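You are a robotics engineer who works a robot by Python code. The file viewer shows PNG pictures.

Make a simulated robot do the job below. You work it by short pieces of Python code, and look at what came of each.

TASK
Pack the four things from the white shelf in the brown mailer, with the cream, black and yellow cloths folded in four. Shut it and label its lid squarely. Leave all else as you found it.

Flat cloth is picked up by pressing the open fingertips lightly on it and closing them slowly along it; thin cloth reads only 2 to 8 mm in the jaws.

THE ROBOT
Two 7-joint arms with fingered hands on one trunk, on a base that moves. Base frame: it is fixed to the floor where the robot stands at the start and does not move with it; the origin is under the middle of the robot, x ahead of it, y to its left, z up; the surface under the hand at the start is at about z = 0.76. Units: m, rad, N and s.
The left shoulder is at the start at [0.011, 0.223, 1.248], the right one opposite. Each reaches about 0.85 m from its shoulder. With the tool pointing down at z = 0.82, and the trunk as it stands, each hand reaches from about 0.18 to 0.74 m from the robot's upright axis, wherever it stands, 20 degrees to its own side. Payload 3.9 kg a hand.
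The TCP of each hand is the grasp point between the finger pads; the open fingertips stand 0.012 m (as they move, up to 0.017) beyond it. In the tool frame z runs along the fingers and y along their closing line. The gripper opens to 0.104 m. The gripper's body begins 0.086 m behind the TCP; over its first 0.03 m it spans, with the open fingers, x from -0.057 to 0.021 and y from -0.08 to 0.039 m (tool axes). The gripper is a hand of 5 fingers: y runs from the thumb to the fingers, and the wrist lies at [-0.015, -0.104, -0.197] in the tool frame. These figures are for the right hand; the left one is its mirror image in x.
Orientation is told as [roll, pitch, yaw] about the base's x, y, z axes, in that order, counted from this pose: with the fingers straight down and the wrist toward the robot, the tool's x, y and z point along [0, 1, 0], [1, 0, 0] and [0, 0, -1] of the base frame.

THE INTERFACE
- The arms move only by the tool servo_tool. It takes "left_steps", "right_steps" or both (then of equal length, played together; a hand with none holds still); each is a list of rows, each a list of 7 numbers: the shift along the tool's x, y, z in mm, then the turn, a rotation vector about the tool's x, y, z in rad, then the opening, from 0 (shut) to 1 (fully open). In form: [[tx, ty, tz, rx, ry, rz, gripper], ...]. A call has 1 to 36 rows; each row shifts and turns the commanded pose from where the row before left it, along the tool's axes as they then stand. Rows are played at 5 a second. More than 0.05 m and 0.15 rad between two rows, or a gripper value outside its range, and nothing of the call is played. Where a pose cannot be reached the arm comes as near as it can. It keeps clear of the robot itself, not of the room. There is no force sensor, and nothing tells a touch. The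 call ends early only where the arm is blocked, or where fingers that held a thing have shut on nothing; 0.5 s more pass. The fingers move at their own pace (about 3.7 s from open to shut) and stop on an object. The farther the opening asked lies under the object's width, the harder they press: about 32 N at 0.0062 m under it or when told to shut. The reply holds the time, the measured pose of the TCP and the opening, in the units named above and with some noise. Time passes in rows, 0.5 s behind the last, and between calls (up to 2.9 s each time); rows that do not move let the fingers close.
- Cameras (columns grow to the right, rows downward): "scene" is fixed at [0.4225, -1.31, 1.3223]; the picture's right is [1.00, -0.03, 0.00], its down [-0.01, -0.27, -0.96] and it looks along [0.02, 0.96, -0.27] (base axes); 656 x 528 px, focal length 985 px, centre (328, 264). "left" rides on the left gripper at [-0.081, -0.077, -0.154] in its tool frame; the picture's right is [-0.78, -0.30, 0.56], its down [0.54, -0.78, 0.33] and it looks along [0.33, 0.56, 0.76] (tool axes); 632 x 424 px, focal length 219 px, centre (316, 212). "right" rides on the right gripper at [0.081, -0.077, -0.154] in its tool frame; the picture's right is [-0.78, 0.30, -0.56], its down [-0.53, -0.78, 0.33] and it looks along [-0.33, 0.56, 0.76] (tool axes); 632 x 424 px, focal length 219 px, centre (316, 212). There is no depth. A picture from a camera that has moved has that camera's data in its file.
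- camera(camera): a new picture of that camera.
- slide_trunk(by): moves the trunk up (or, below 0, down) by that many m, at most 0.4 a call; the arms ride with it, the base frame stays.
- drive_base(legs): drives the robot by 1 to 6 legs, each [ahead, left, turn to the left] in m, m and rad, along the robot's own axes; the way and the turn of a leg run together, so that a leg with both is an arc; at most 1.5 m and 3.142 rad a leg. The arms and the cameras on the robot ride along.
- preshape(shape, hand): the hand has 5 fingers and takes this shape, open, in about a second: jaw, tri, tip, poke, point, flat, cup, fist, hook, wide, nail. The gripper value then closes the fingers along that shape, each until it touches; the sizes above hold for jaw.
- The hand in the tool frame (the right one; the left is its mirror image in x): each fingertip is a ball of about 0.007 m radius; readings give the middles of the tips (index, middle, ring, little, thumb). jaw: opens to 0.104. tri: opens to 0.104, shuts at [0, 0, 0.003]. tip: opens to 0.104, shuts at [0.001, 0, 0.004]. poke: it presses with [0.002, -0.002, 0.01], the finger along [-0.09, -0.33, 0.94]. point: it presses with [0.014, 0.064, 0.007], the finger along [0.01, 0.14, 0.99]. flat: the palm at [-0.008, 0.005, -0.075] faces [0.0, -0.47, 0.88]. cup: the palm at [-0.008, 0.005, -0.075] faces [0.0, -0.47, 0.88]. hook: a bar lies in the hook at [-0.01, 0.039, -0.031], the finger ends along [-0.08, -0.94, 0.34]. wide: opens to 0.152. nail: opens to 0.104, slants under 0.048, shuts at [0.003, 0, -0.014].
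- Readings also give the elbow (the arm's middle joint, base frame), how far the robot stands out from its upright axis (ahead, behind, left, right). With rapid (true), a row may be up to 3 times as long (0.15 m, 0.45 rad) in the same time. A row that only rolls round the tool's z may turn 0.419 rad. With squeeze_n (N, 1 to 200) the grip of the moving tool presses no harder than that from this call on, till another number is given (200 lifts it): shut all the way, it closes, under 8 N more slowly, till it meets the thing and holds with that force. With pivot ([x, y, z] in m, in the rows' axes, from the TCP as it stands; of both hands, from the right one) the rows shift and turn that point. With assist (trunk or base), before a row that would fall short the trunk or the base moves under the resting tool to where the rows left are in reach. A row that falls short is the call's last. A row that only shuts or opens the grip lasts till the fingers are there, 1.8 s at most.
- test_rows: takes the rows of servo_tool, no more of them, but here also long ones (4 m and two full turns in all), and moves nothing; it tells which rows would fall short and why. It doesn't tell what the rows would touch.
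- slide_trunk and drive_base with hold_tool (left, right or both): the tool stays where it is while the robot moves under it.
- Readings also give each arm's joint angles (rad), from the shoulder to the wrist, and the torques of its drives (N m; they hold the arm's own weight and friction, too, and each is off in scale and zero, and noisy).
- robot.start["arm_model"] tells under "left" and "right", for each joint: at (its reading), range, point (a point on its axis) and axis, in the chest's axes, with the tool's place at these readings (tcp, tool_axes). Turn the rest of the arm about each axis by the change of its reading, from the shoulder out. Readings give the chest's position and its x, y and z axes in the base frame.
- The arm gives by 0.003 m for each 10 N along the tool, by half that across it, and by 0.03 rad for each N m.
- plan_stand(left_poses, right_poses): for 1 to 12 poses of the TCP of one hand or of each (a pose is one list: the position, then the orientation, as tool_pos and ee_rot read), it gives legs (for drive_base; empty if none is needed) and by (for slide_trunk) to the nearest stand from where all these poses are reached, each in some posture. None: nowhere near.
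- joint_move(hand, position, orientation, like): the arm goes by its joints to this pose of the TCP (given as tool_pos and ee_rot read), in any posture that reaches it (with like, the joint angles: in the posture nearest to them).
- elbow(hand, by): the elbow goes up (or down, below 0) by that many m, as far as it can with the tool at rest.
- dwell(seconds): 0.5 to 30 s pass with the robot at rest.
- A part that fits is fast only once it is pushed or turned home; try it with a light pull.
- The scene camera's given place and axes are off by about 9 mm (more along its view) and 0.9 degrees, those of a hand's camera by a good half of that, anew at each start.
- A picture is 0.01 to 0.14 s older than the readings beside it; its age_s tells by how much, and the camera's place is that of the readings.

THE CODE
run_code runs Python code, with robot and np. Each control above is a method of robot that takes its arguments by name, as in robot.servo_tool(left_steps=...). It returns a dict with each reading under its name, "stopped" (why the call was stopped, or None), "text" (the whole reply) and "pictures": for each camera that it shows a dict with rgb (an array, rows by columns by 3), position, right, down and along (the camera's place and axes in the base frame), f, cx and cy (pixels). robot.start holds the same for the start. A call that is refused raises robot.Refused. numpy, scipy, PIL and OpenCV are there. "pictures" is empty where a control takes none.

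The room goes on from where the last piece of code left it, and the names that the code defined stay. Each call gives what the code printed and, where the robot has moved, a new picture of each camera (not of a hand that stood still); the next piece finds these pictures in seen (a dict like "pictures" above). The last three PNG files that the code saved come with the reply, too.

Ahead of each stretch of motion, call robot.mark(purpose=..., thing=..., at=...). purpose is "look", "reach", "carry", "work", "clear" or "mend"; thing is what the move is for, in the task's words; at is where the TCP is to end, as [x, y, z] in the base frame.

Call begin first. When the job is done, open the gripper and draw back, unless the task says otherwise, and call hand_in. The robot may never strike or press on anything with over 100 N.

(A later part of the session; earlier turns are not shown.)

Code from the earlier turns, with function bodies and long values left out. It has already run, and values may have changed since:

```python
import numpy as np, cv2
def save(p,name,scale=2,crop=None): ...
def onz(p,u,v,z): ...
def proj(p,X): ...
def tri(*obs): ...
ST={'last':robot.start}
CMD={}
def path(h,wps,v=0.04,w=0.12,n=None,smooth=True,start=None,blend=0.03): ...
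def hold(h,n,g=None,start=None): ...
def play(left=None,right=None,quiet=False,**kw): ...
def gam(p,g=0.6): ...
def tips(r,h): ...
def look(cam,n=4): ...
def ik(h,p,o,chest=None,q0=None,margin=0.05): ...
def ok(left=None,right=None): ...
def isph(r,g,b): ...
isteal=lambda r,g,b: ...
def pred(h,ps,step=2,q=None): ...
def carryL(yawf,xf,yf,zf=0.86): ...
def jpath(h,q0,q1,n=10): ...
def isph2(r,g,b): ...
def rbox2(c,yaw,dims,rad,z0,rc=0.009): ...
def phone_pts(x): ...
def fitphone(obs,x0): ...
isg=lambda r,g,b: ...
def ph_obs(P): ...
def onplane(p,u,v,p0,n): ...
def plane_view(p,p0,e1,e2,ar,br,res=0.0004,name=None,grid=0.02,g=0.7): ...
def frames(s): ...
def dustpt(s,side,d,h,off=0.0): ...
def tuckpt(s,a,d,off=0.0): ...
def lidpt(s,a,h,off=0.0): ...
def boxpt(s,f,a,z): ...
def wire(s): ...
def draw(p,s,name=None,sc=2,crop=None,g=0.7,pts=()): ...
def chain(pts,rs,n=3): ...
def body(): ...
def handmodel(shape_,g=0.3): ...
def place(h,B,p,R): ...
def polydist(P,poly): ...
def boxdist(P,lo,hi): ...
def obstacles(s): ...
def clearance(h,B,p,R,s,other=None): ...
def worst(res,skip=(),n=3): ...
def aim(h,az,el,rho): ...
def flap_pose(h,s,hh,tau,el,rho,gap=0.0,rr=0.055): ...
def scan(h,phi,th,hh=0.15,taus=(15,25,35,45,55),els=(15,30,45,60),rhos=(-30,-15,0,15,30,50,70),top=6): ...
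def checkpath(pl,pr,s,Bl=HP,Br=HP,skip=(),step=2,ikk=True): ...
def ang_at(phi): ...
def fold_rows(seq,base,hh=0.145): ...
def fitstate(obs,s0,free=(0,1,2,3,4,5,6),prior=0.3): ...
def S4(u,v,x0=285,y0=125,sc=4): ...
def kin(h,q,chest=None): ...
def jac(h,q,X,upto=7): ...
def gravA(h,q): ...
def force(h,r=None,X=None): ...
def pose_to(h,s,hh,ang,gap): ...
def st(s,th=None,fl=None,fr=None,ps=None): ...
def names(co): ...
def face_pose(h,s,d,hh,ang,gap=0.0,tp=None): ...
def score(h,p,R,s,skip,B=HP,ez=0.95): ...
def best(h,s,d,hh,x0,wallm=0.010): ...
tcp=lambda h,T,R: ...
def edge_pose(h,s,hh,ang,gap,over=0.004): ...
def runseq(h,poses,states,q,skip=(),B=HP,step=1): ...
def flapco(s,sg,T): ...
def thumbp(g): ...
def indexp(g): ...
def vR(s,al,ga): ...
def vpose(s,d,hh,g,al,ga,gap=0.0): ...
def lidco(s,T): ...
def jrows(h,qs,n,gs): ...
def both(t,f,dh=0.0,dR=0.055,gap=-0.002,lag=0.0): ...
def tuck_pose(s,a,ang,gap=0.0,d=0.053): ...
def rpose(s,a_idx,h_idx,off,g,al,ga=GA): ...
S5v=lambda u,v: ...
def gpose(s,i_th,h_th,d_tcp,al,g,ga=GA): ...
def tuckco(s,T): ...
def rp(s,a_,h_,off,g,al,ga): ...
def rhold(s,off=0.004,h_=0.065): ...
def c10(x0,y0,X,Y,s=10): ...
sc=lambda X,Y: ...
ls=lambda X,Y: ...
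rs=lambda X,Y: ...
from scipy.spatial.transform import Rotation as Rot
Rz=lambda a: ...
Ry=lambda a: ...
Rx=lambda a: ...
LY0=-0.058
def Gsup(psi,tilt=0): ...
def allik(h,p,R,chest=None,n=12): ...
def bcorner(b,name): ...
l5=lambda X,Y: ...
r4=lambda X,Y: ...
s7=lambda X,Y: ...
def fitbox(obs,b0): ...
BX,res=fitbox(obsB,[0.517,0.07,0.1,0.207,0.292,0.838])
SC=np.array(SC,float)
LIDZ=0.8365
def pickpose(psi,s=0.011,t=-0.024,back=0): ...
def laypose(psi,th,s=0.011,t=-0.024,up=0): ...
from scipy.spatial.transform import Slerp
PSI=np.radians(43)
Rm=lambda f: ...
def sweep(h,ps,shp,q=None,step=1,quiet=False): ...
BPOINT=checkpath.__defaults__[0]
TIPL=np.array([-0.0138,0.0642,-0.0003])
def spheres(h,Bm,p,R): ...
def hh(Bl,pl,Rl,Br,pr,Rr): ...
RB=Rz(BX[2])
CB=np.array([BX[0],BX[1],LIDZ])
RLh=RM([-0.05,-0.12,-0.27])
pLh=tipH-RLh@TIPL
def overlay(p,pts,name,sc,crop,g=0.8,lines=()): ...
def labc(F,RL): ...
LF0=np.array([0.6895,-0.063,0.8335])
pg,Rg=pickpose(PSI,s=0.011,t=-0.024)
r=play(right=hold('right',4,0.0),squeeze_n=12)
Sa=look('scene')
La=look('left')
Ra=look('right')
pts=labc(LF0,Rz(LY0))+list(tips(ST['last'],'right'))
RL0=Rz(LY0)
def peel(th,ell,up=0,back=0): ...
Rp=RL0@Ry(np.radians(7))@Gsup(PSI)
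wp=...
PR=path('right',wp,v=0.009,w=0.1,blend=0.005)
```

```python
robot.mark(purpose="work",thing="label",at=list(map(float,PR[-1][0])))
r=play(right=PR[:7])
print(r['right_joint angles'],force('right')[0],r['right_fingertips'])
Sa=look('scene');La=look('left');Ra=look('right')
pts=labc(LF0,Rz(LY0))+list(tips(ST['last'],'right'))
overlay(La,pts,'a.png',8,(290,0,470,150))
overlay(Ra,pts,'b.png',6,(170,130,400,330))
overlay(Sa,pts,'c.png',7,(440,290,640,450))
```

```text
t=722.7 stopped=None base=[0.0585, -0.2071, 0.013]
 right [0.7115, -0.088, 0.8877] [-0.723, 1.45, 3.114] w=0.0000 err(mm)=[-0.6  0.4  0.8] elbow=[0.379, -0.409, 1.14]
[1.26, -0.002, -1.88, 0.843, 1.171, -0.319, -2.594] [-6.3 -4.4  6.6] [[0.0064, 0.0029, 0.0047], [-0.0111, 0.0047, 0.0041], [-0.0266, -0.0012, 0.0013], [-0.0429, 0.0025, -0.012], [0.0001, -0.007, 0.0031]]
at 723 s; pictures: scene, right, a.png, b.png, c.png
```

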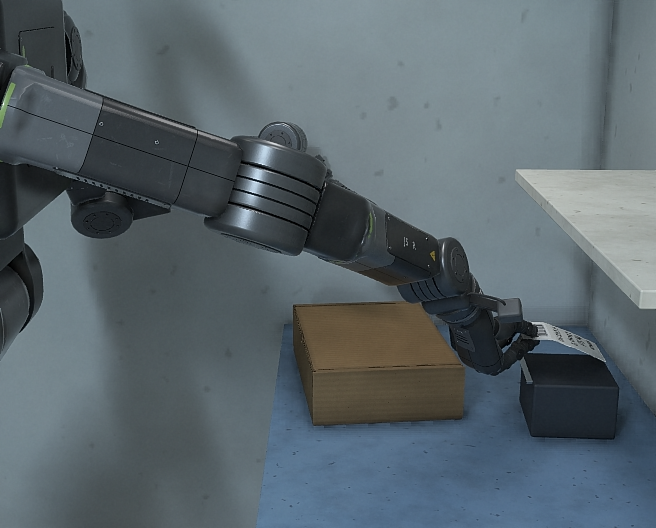

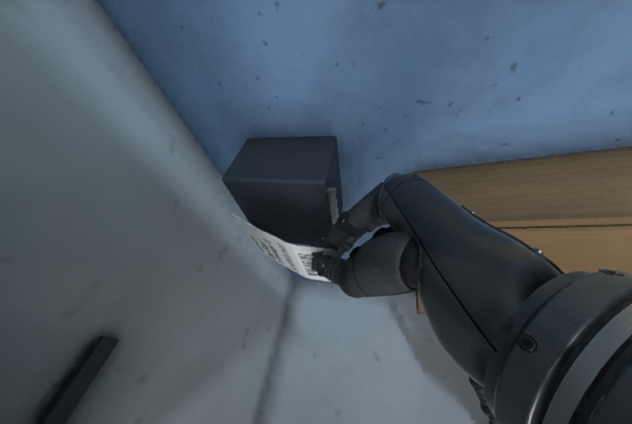

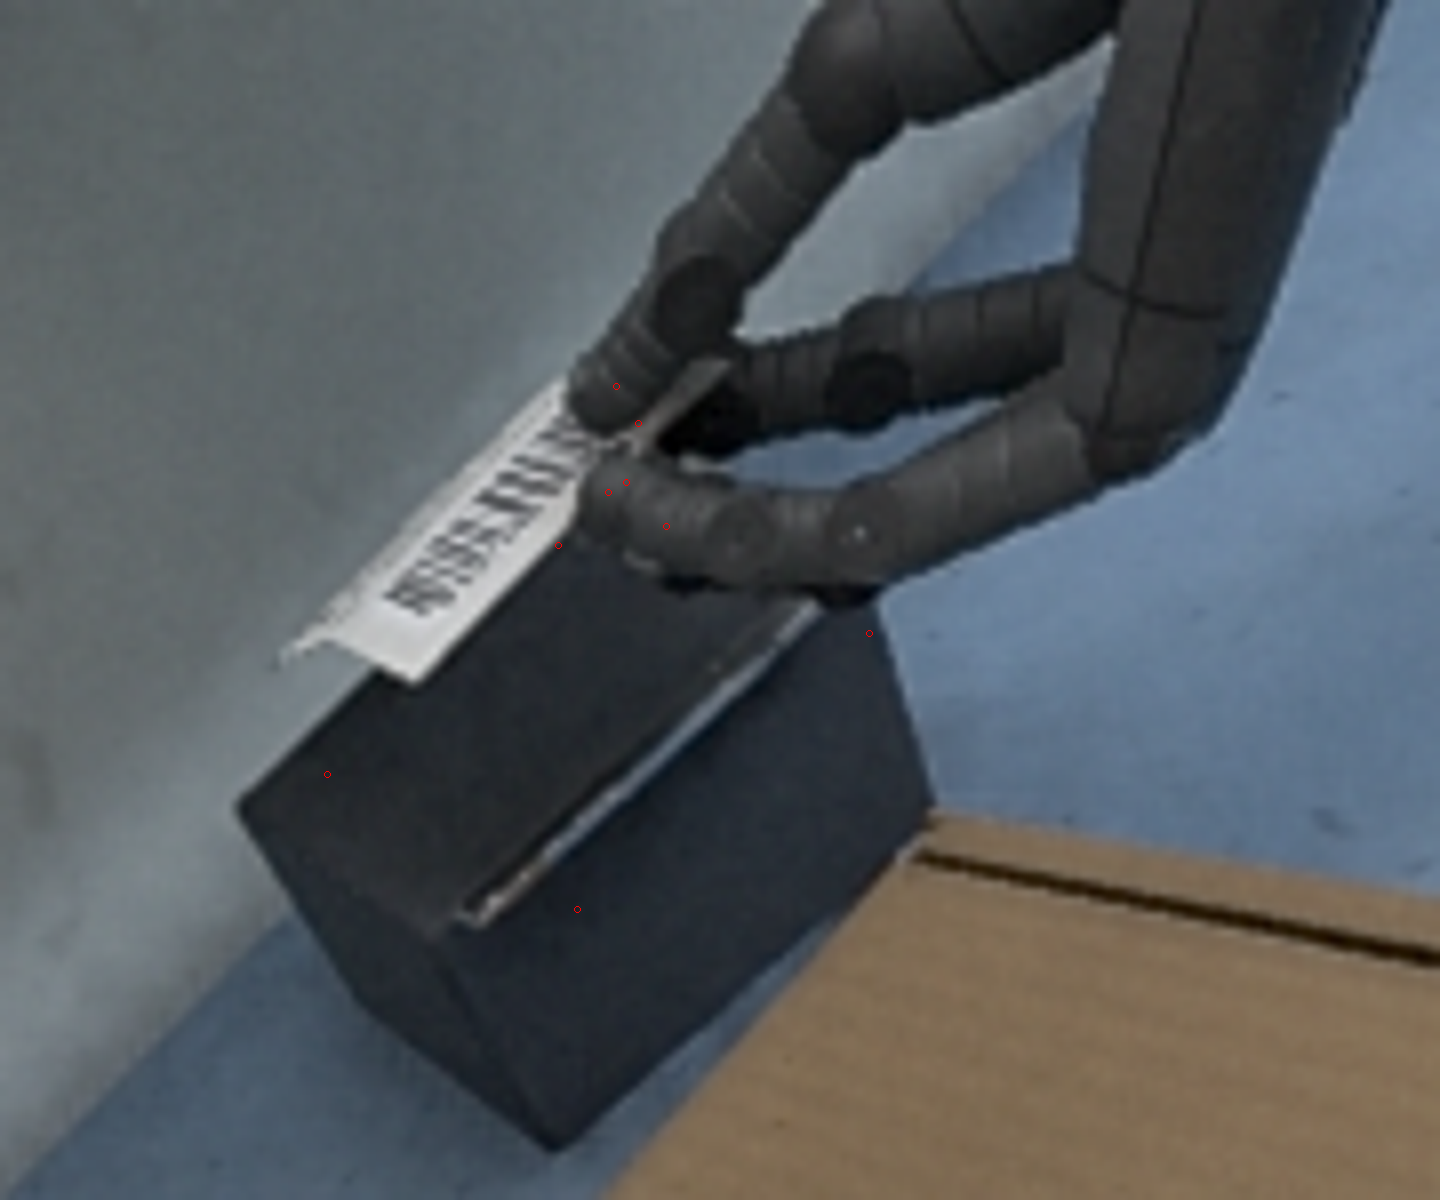

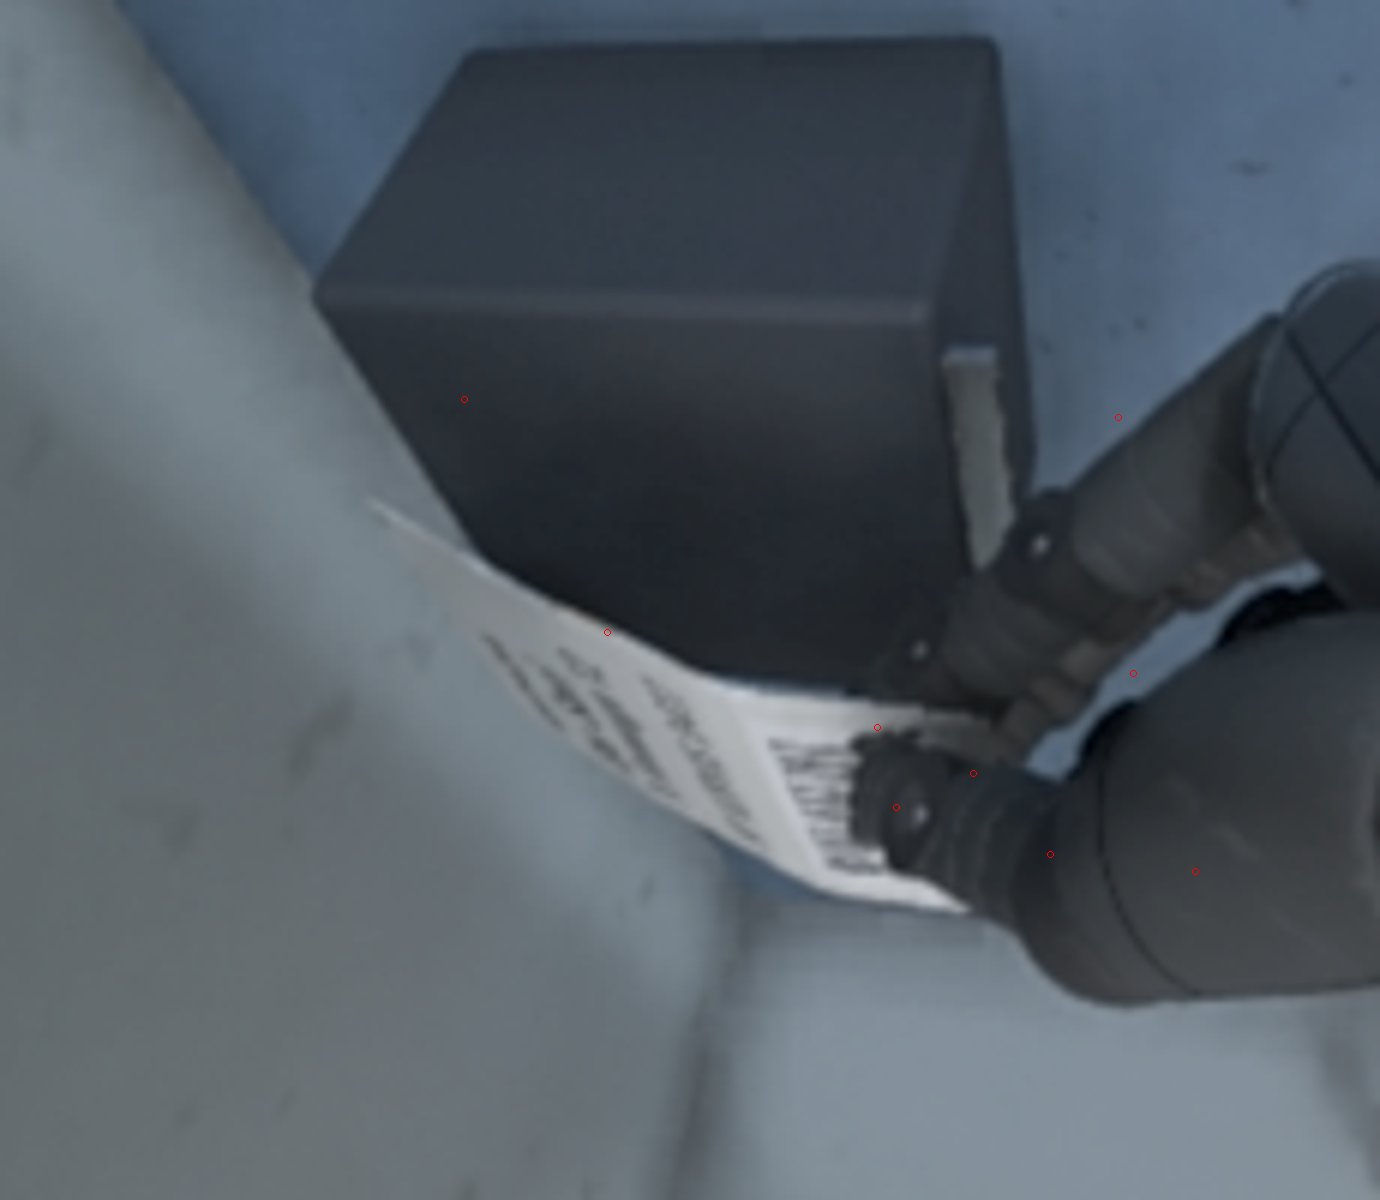

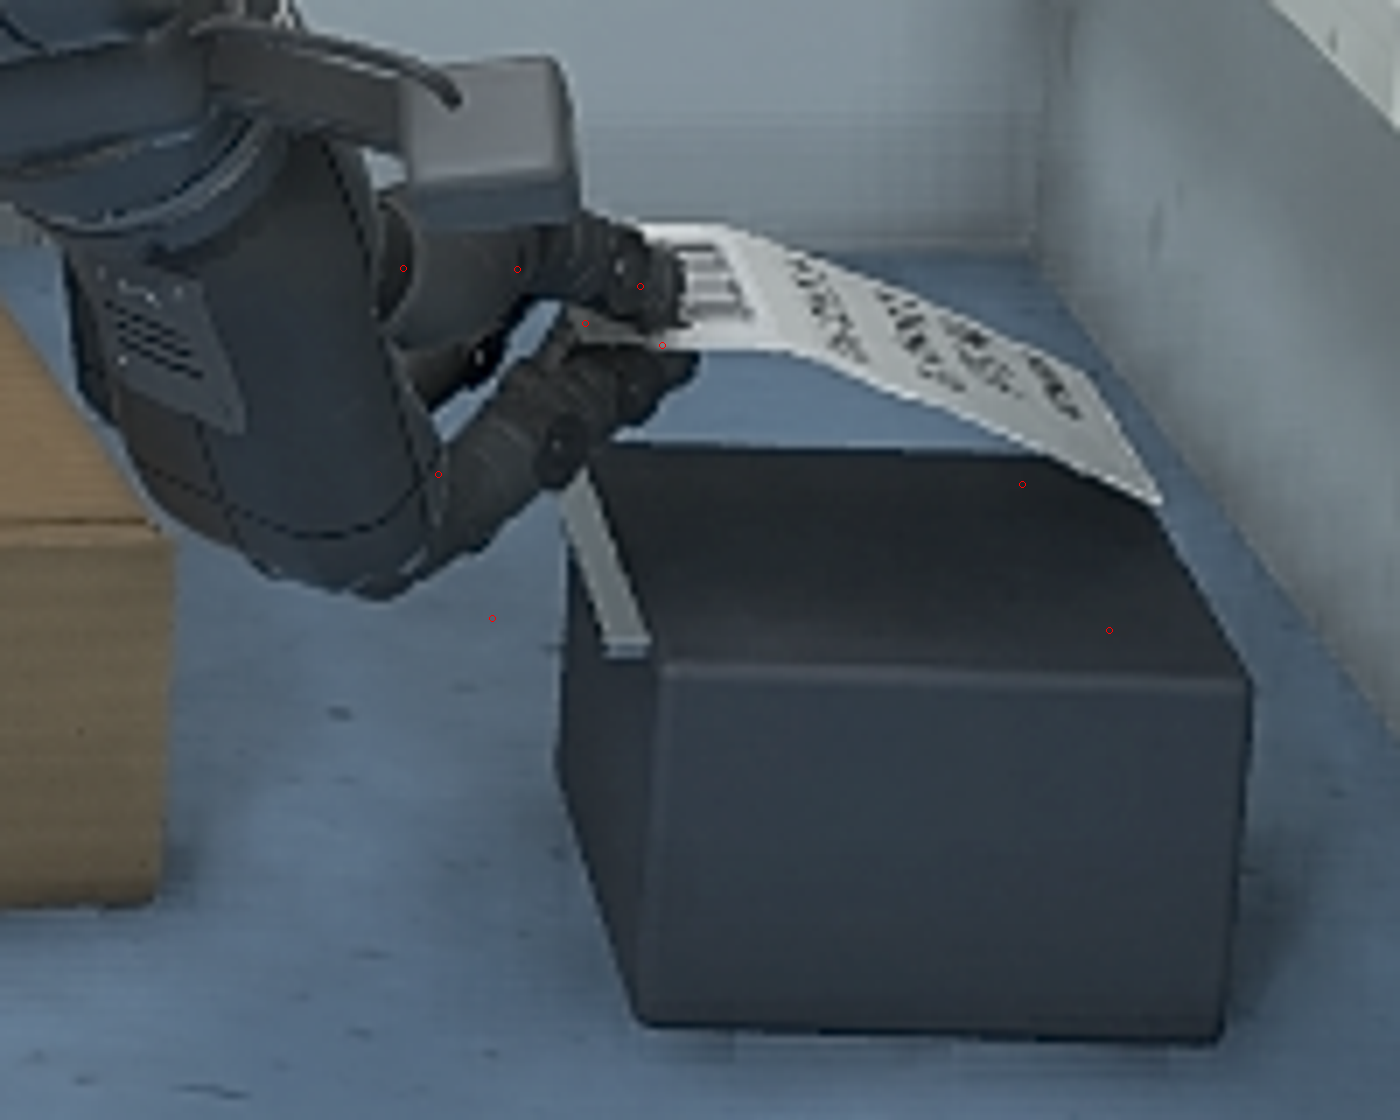

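```python
s7=lambda X,Y:(Sa,440+X/7,290+Y/7); r6=lambda X,Y:(Ra,170+X/6,130+Y/6); l8=lambda X,Y:(La,290+X/8,Y/8)
Q={}
Q['farR']=tri(s7(1163,503),r6(368,497))
Q['farL']=tri(s7(1090,375),l8(280,660))
Q['k1R']=tri(s7(790,348),r6(705,677))
Q['k1L']=tri(s7(725,224),r6(820,890),l8(325,640))
Q['frR']=tri(s7(575,338),l8(730,365))
pT=np.array(r['right_tool_pos']);RT=CMD['right']['R']
for k,v in Q.items(): print(k,v[0],np.round(v[1],1).tolist(),np.round(RL0.T@(v[0]-pT),4))
d=Q['farL'][0]-Q['farR'][0]; print(np.linalg.norm(d),np.degrees(np.arctan2(-d[0],d[1])),np.degrees(LY0))
d=Q['k1L'][0]-Q['k1R'][0]; print(np.linalg.norm(d),np.degrees(np.arctan2(-d[0],d[1])))
def lay2(th,h,dfar,t=-0.024,dyaw=0,dxy=(0,0)):
    # TCP at height h over the lid, dfar behind the far edge's place
    far=CB+RB@np.array([0.0575+dxy[0],dxy[1],0]); Ry_=Rz(BX[2]+dyaw)
    return far+RB@np.array([-dfar,t,h]), Ry_@Ry(th)@Gsup(PSI)
qn=np.array(r['right_joint angles'])
for th,h in ((25,0.075),(35,0.036),(40,0.033),(45,0.03)):
    p,R=lay2(np.radians(th),h,0.093)
    print(th,p,worst(clearance('right',handmodel('jaw',0.12),p,R,SC)),ik('right',p,R,q0=qn),hh(BPOINT,CB+RB@np.array([0.04,0,0.0075])-RLh@TIPL,RLh,handmodel('jaw',0.15),p,R),hh(BPOINT,pLh,RLh,handmodel('jaw',0.15),p,R))
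```

```text
farR [ 0.8087 -0.1105  0.8591] [[-0.4, 0.7], [-0.7, 0.8]] [ 0.0983 -0.0169 -0.0286]
farL [ 0.8158 -0.0391  0.8589] [[-0.1, 0.2], [-0.1, -0.1]] [ 0.1013  0.0548 -0.0288]
k1R [ 0.7361 -0.1137  0.8913] [[-0.4, 0.4], [-0.7, 0.6]] [ 0.0261 -0.0243  0.0036]
k1L [ 0.7455 -0.0267  0.886 ] [[0.2, 0.3], [-0.3, 1.1], [0.5, 0.4]] [ 0.0304  0.0632 -0.0017]
frR [ 0.7    -0.0992  0.8887] [[-0.0, 0.0], [-0.0, -0.0]] [-0.0108 -0.0119  0.001 ]
0.07176944326238494 -5.6593282754077325 -3.323155211758775
0.08771422372867321 -6.192088470194795
25 [0.4827 0.0427 0.9115] fingers-lid 34 tip-lid 42 fingers-tuck 44 (array([ 1.3002, -0.0803, -1.8214,  1.4207,  0.9823, -0.7171, -2.0904]), 0.0, 0.0, array([ 0.382 , -0.3813,  1.1539])) (26, 'thumb', 'tip') (78, 'thumb', 'thumbtip')
35 [0.4827 0.0427 0.8725] fingers-lid 2 tip-lid 6 fingers-tuck 15 (array([ 1.286 , -0.1228, -1.8697,  1.252 ,  1.3423, -0.643 , -2.3285]), 0.0, 0.0, array([ 0.3782, -0.3678,  1.1492])) (26, 'thumb', 'thumbtip') (91, 'tip', 'thumbtip')
40 [0.4827 0.0427 0.8695] fingers-lid 2 tip-lid 5 fingers-tuck 16 (array([ 1.2615, -0.1296, -1.8189,  1.1871,  1.4885, -0.7004, -2.4618]), 0.0, 0.0, array([ 0.3756, -0.3653,  1.1428])) (25, 'thumb', 'thumbtip') (92, 'tip', 'thumbtip')
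45 [0.4827 0.0427 0.8665] fingers-lid 3 tip-lid 4 fingers-tuck 16 (array([ 1.2266, -0.1416, -1.753 ,  1.1116,  1.5928, -0.7814, -2.5727]), 0.0, 0.0, array([ 0.3714, -0.3612,  1.1337])) (25, 'thumb', 'thumbtip') (93, 'tip', 'thumbtip')
at 723 s; pictures: none, as the robot has not moved
```

```python
ph,Rh=lay2(np.radians(27),0.088,0.093,dyaw=np.radians(1.0))
Rc_=CMD['right']['R'].copy()
sl=Slerp([0,1],Rot.from_matrix([Rc_,Rh]))
PR=path('right',[(np.array([0.69,-0.082,0.922]),Rm(0.05),0.0),(np.array([0.58,-0.02,0.932]),Rm(0.5),0.0),(ph,Rh,0.0)],v=0.022,w=0.08)
print(len(PR)); sweep('right',PR,'jaw',step=2)
print([hh(BPOINT,pLh,RLh,handmodel('jaw',0.0),x[0],x[1])[0] for x in PR])
assert ok(right=PR)
robot.mark(purpose="carry",thing="label",at=list(map(float,ph)))
r=play(right=PR)
print(r['right_joint angles'],r['right_fingertips'])
Sa=look('scene',8);La=look('left',8);Ra=look('right',8)
TGT=labc(CB+RB@np.array([-0.0575,0,0]),RB)
ln=[(TGT[i],TGT[(i+1)%4]) for i in range(4)]
pts=[bcorner(BX,n) for n in ('FRt','BRt','FLt','BLt')]
overlay(La,pts,'a.png',4,(280,40,632,330),lines=ln)
overlay(Ra,pts,'b.png',5,(120,90,420,330),lines=ln)
overlay(Sa,pts,'c.png',7,(280,240,480,400),lines=ln)
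```

```text
15
0 [ 0.707 -0.087  0.895] [ 1.27  0.02 -1.87  0.89  1.13 -0.34 -2.54] 0.0 [ 0.382 -0.413  1.144] fingers-disp 32 tip-disp 33 fingers-back 33
2 [ 0.683 -0.077  0.918] [ 1.31  0.07 -1.83  1.07  0.98 -0.44 -2.38] 0.0 [ 0.386 -0.431  1.156] fingers-sideR2 45 fingers-back 45 fingers-sideR 47
4 [ 0.648 -0.058  0.926] [ 1.33  0.08 -1.82  1.2   0.96 -0.52 -2.31] 0.0 [ 0.388 -0.434  1.162] fingers-sideR2 50 fingers-lid 51 fingers-sideR 51
6 [ 0.612 -0.038  0.929] [ 1.34  0.07 -1.81  1.29  0.96 -0.59 -2.25] 0.0 [ 0.389 -0.431  1.164] fingers-lid 51 fingers-sideR2 51 fingers-dR 52
8 [ 0.576 -0.017  0.931] [ 1.34  0.05 -1.8   1.36  0.97 -0.65 -2.2 ] 0.0 [ 0.389 -0.424  1.165] fingers-lid 53 fingers-dR 55 fingers-sideR 56
10 [0.541 0.005 0.929] [ 1.34  0.01 -1.8   1.4   1.01 -0.69 -2.19] 0.0 [ 0.388 -0.411  1.165] fingers-lid 53 fingers-dR 63 tip-lid 64
12 [0.505 0.028 0.926] [ 1.33 -0.04 -1.79  1.42  1.05 -0.72 -2.18] 0.0 [ 0.386 -0.395  1.162] fingers-lid 52 tip-lid 62 palm-lid 66
14 [0.483 0.043 0.924] [ 1.32 -0.07 -1.79  1.42  1.08 -0.74 -2.17] 0.0 [ 0.384 -0.384  1.16 ] fingers-lid 52 fingers-tuck 60 tip-lid 61
[207, 198, 185, 170, 155, 140, 127, 116, 107, 99, 92, 85, 80, 76, 75]
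t=726.0 stopped=None base=[0.0585, -0.2072, 0.013]
 right [0.4807, 0.0429, 0.9257] [-0.75, 1.1, -3.016] w=0.0000 err(mm)=[-2.   0.2  1.2] elbow=[0.376, -0.392, 1.135]
[1.232, -0.052, -1.677, 1.433, 1.026, -0.827, -2.239] [[0.0064, 0.0029, 0.0047], [-0.0111, 0.0047, 0.0041], [-0.0266, -0.0012, 0.0013], [-0.0429, 0.0025, -0.012], [0.0001, -0.007, 0.0031]]
at 726 s; pictures: scene, right, a.png, b.png, c.png
```

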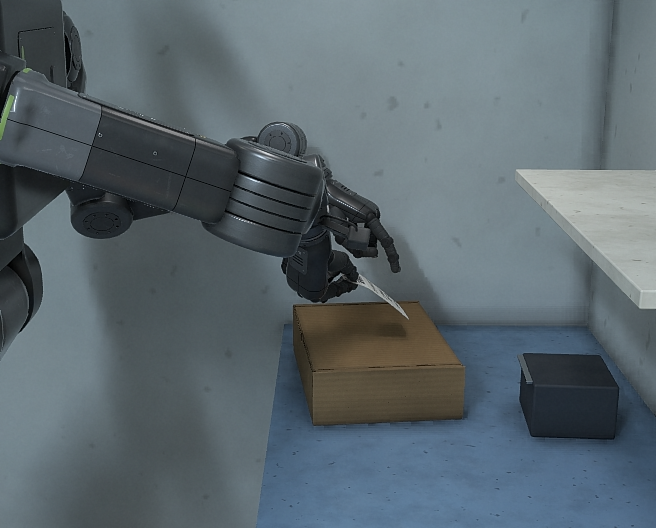

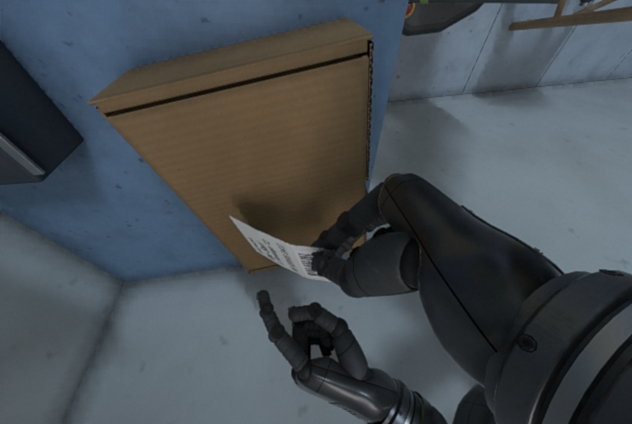

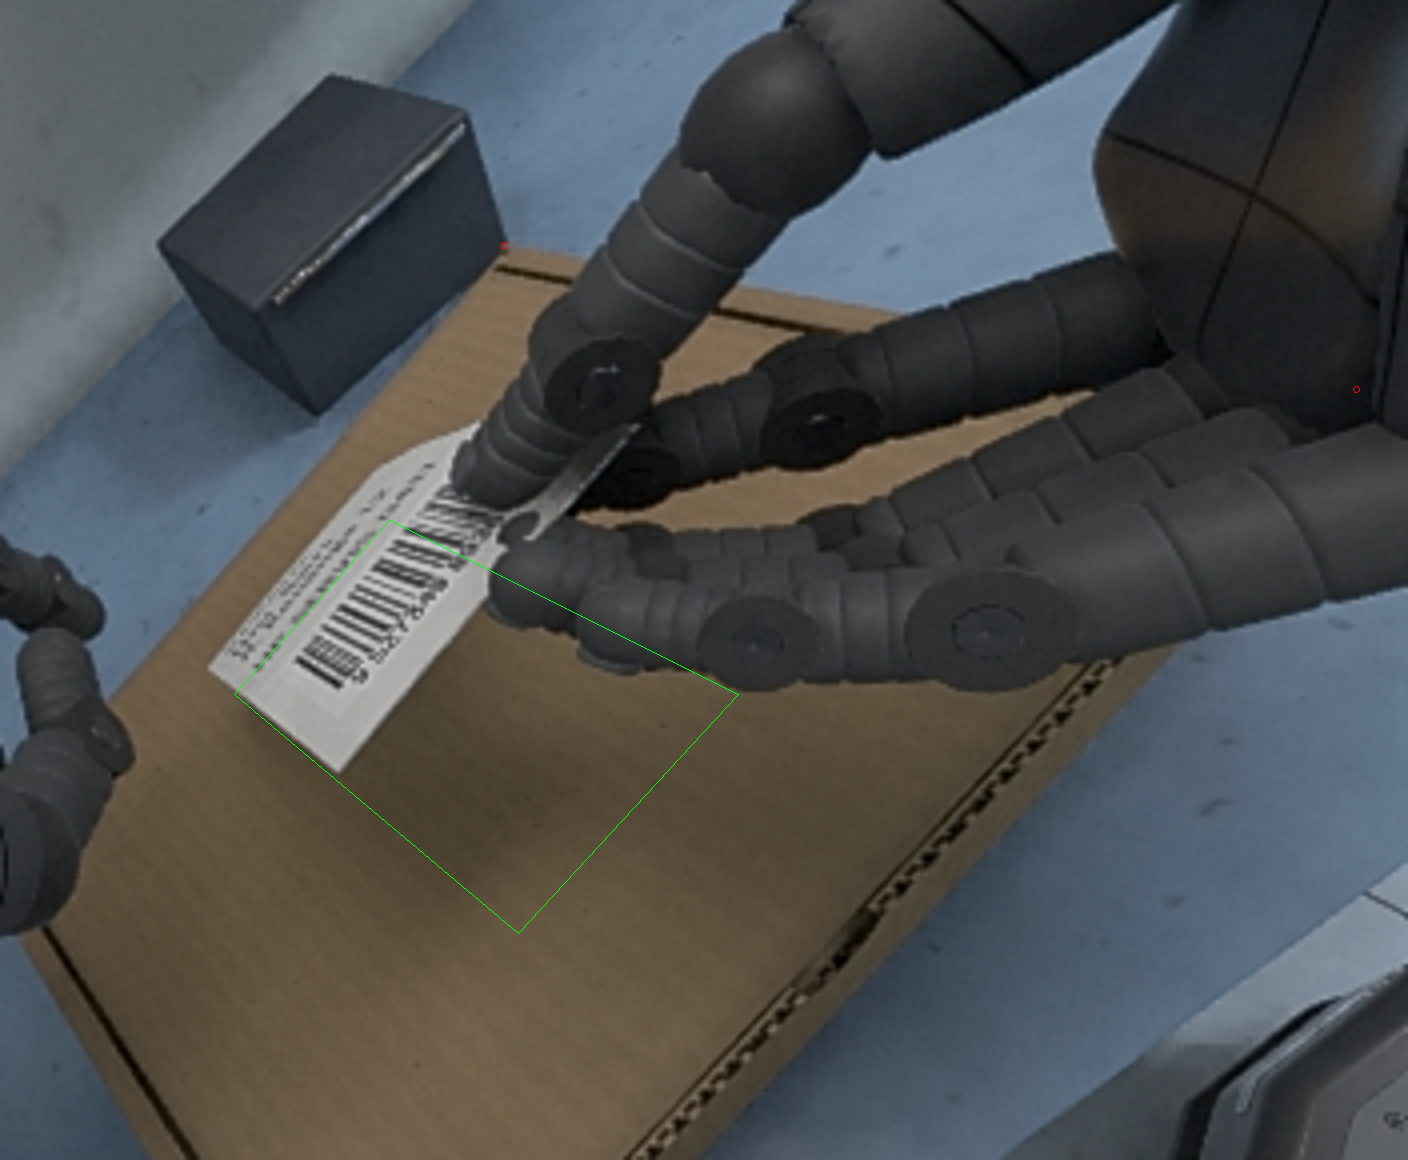

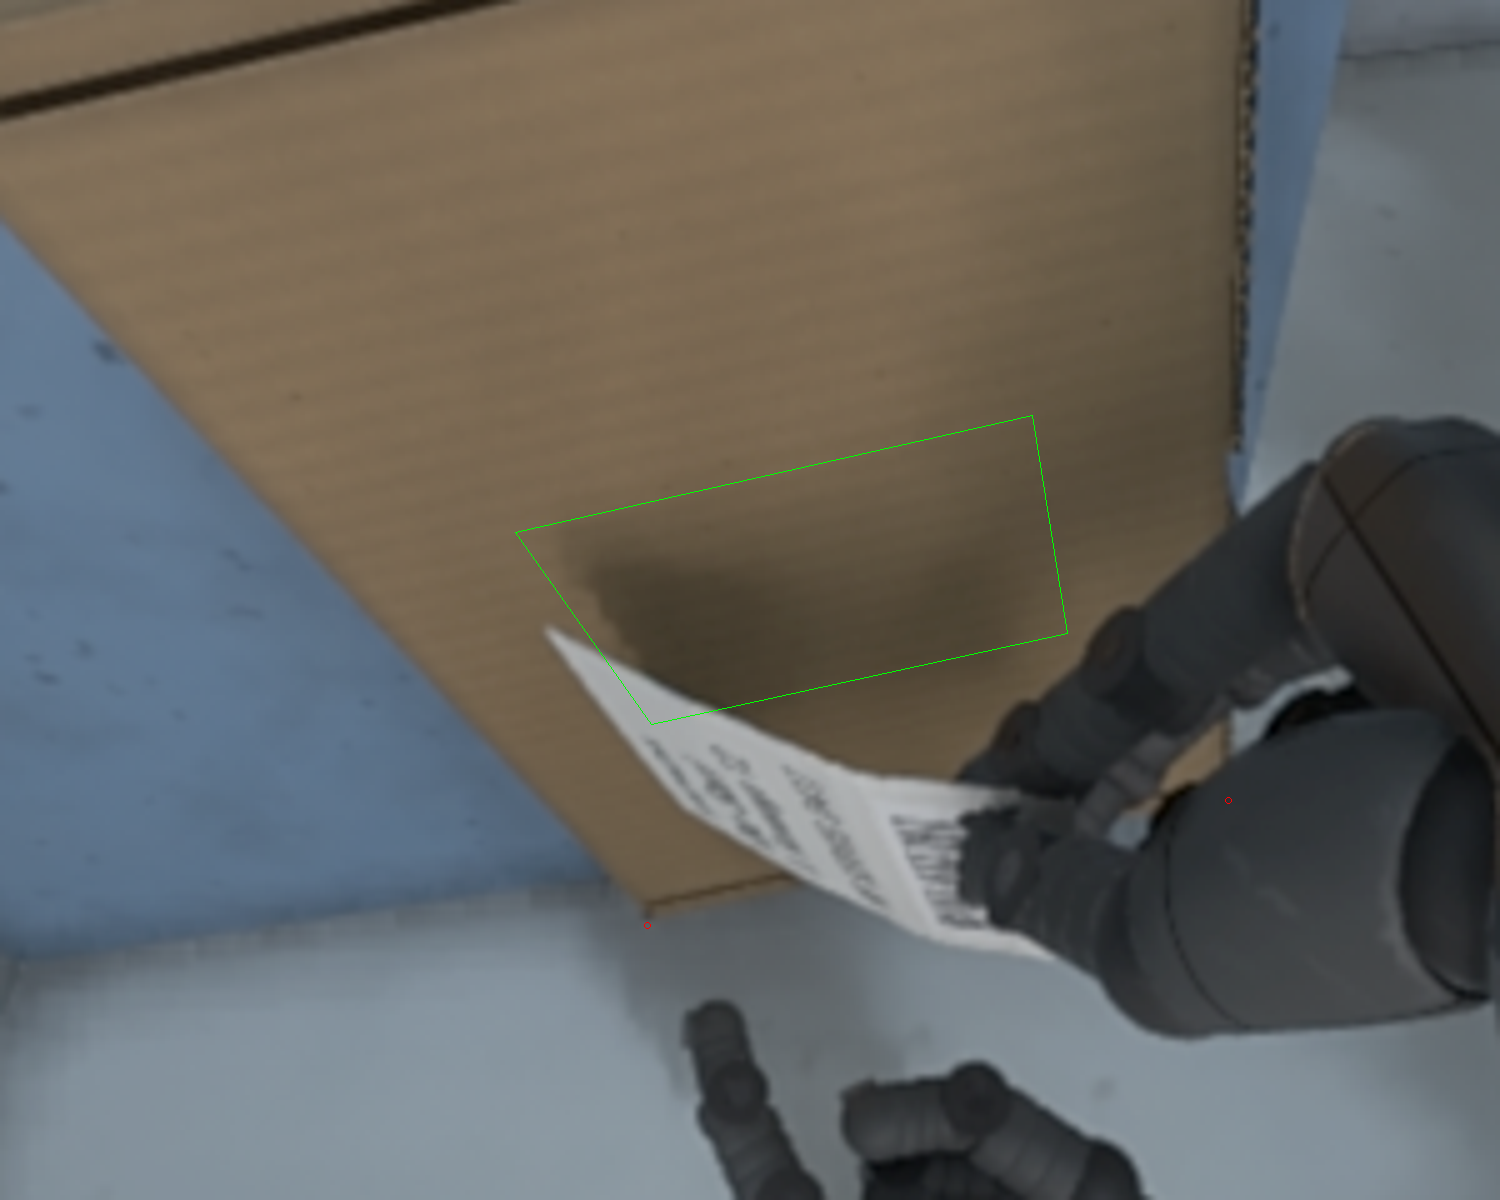

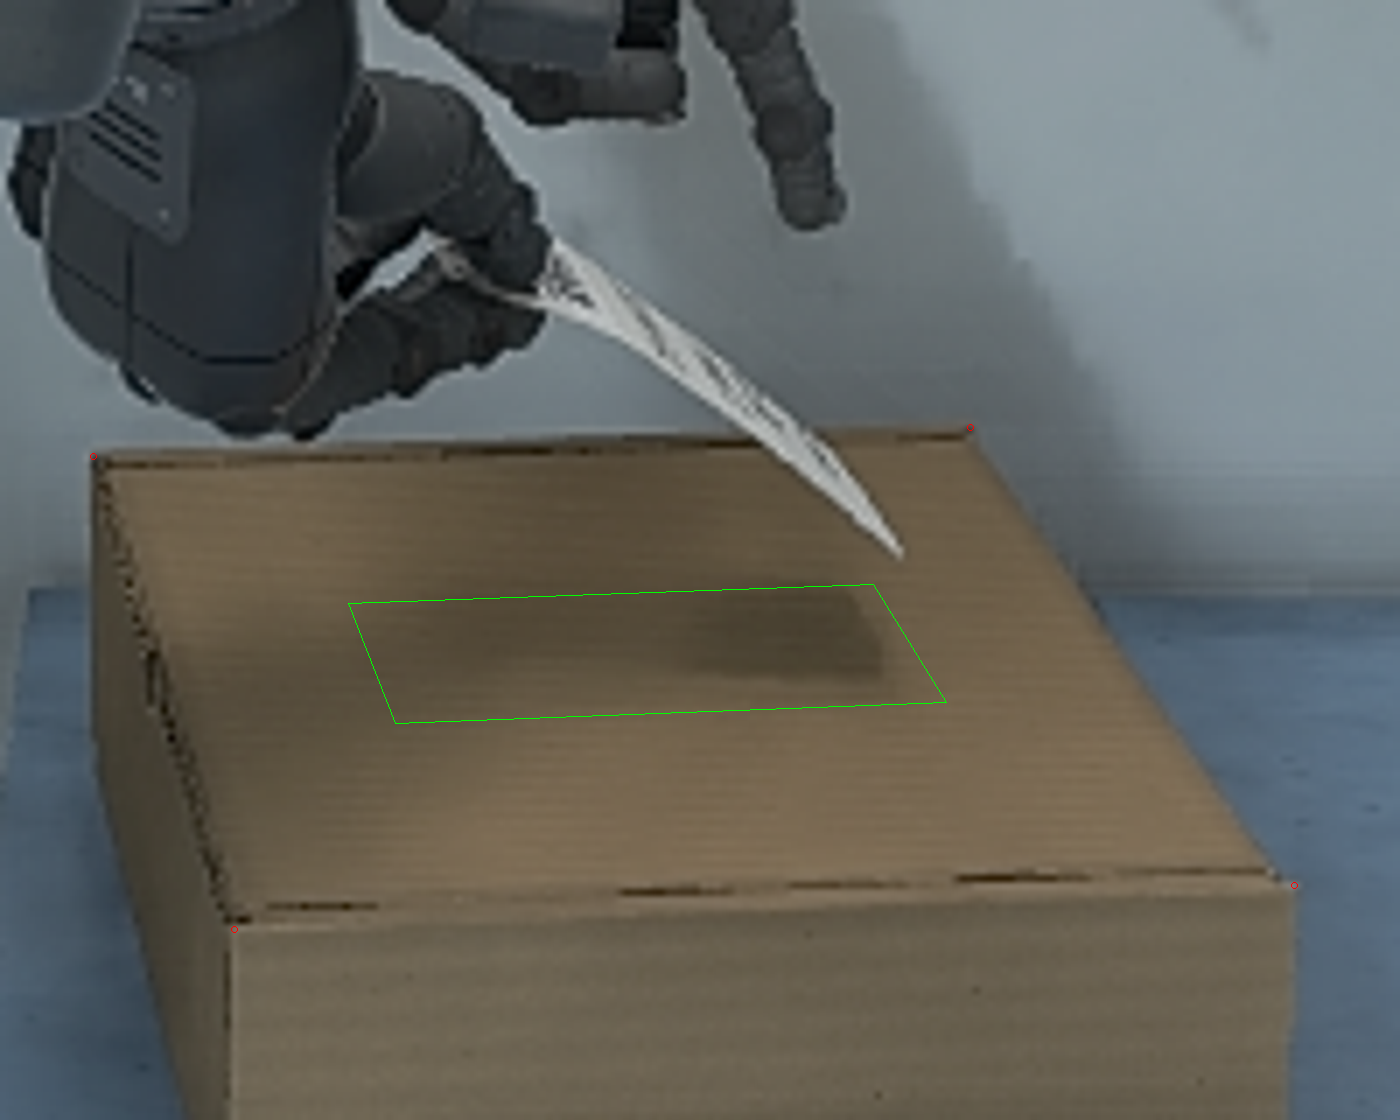

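```python
Sh,Lh,Rh_=Sa,La,Ra
s7=lambda X,Y:(Sh,280+X/7,240+Y/7); r5=lambda X,Y:(Rh_,120+X/5,90+Y/5); l4=lambda X,Y:(Lh,280+X/4,40+Y/4)
inb=lambda X:np.round(RB.T@(np.asarray(X)-CB),4)
Q={}
Q['farR']=tri(s7(905,558),r5(543,625))
Q['farL']=tri(r5(683,806),l4(207,668))
Q['frR']=tri(s7(420,240),l4(643,425))
for k,v in Q.items(): print(k,inb(v[0]),np.round(v[1],1).tolist())
print('TCP',inb(r['right_tool_pos']))
print('farR in left',(np.array(proj(Lh,Q['farR'][0]))-[280,40])*4,'farL in scene',(np.array(proj(Sh,Q['farL'][0]))-[280,240])*7)
for z in (0.085,0.09,0.095): print('frL at',z,inb(onz(*l4(338,773),LIDZ+z)))
save(gam(Lh,0.7),'a.png',10,crop=(320,130,450,245))
save(gam(Rh_,0.7),'b.png',11,crop=(220,200,350,295))
save(gam(Sh,0.7),'c.png',16,crop=(335,265,420,330))
```

```text
farR [ 0.0467 -0.041   0.0326] [[-0.4, 0.3], [-0.6, 0.4]]
farL [0.0483 0.0382 0.028 ] [[-0.3, 0.3], [0.3, 0.2]]
frR [-0.0527 -0.032   0.1011] [[-0.2, 0.1], [-0.4, -0.2]]
TCP [-0.0374 -0.0235  0.0892]
farR in left [384.2248 460.7554] farL in scene [834.2202 462.8809]
frL at 0.085 [-0.0441  0.0397  0.085 ]
frL at 0.09 [-0.0472  0.0399  0.09  ]
frL at 0.095 [-0.0503  0.0401  0.095 ]
at 726 s; pictures: a.png, b.png, c.png
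```

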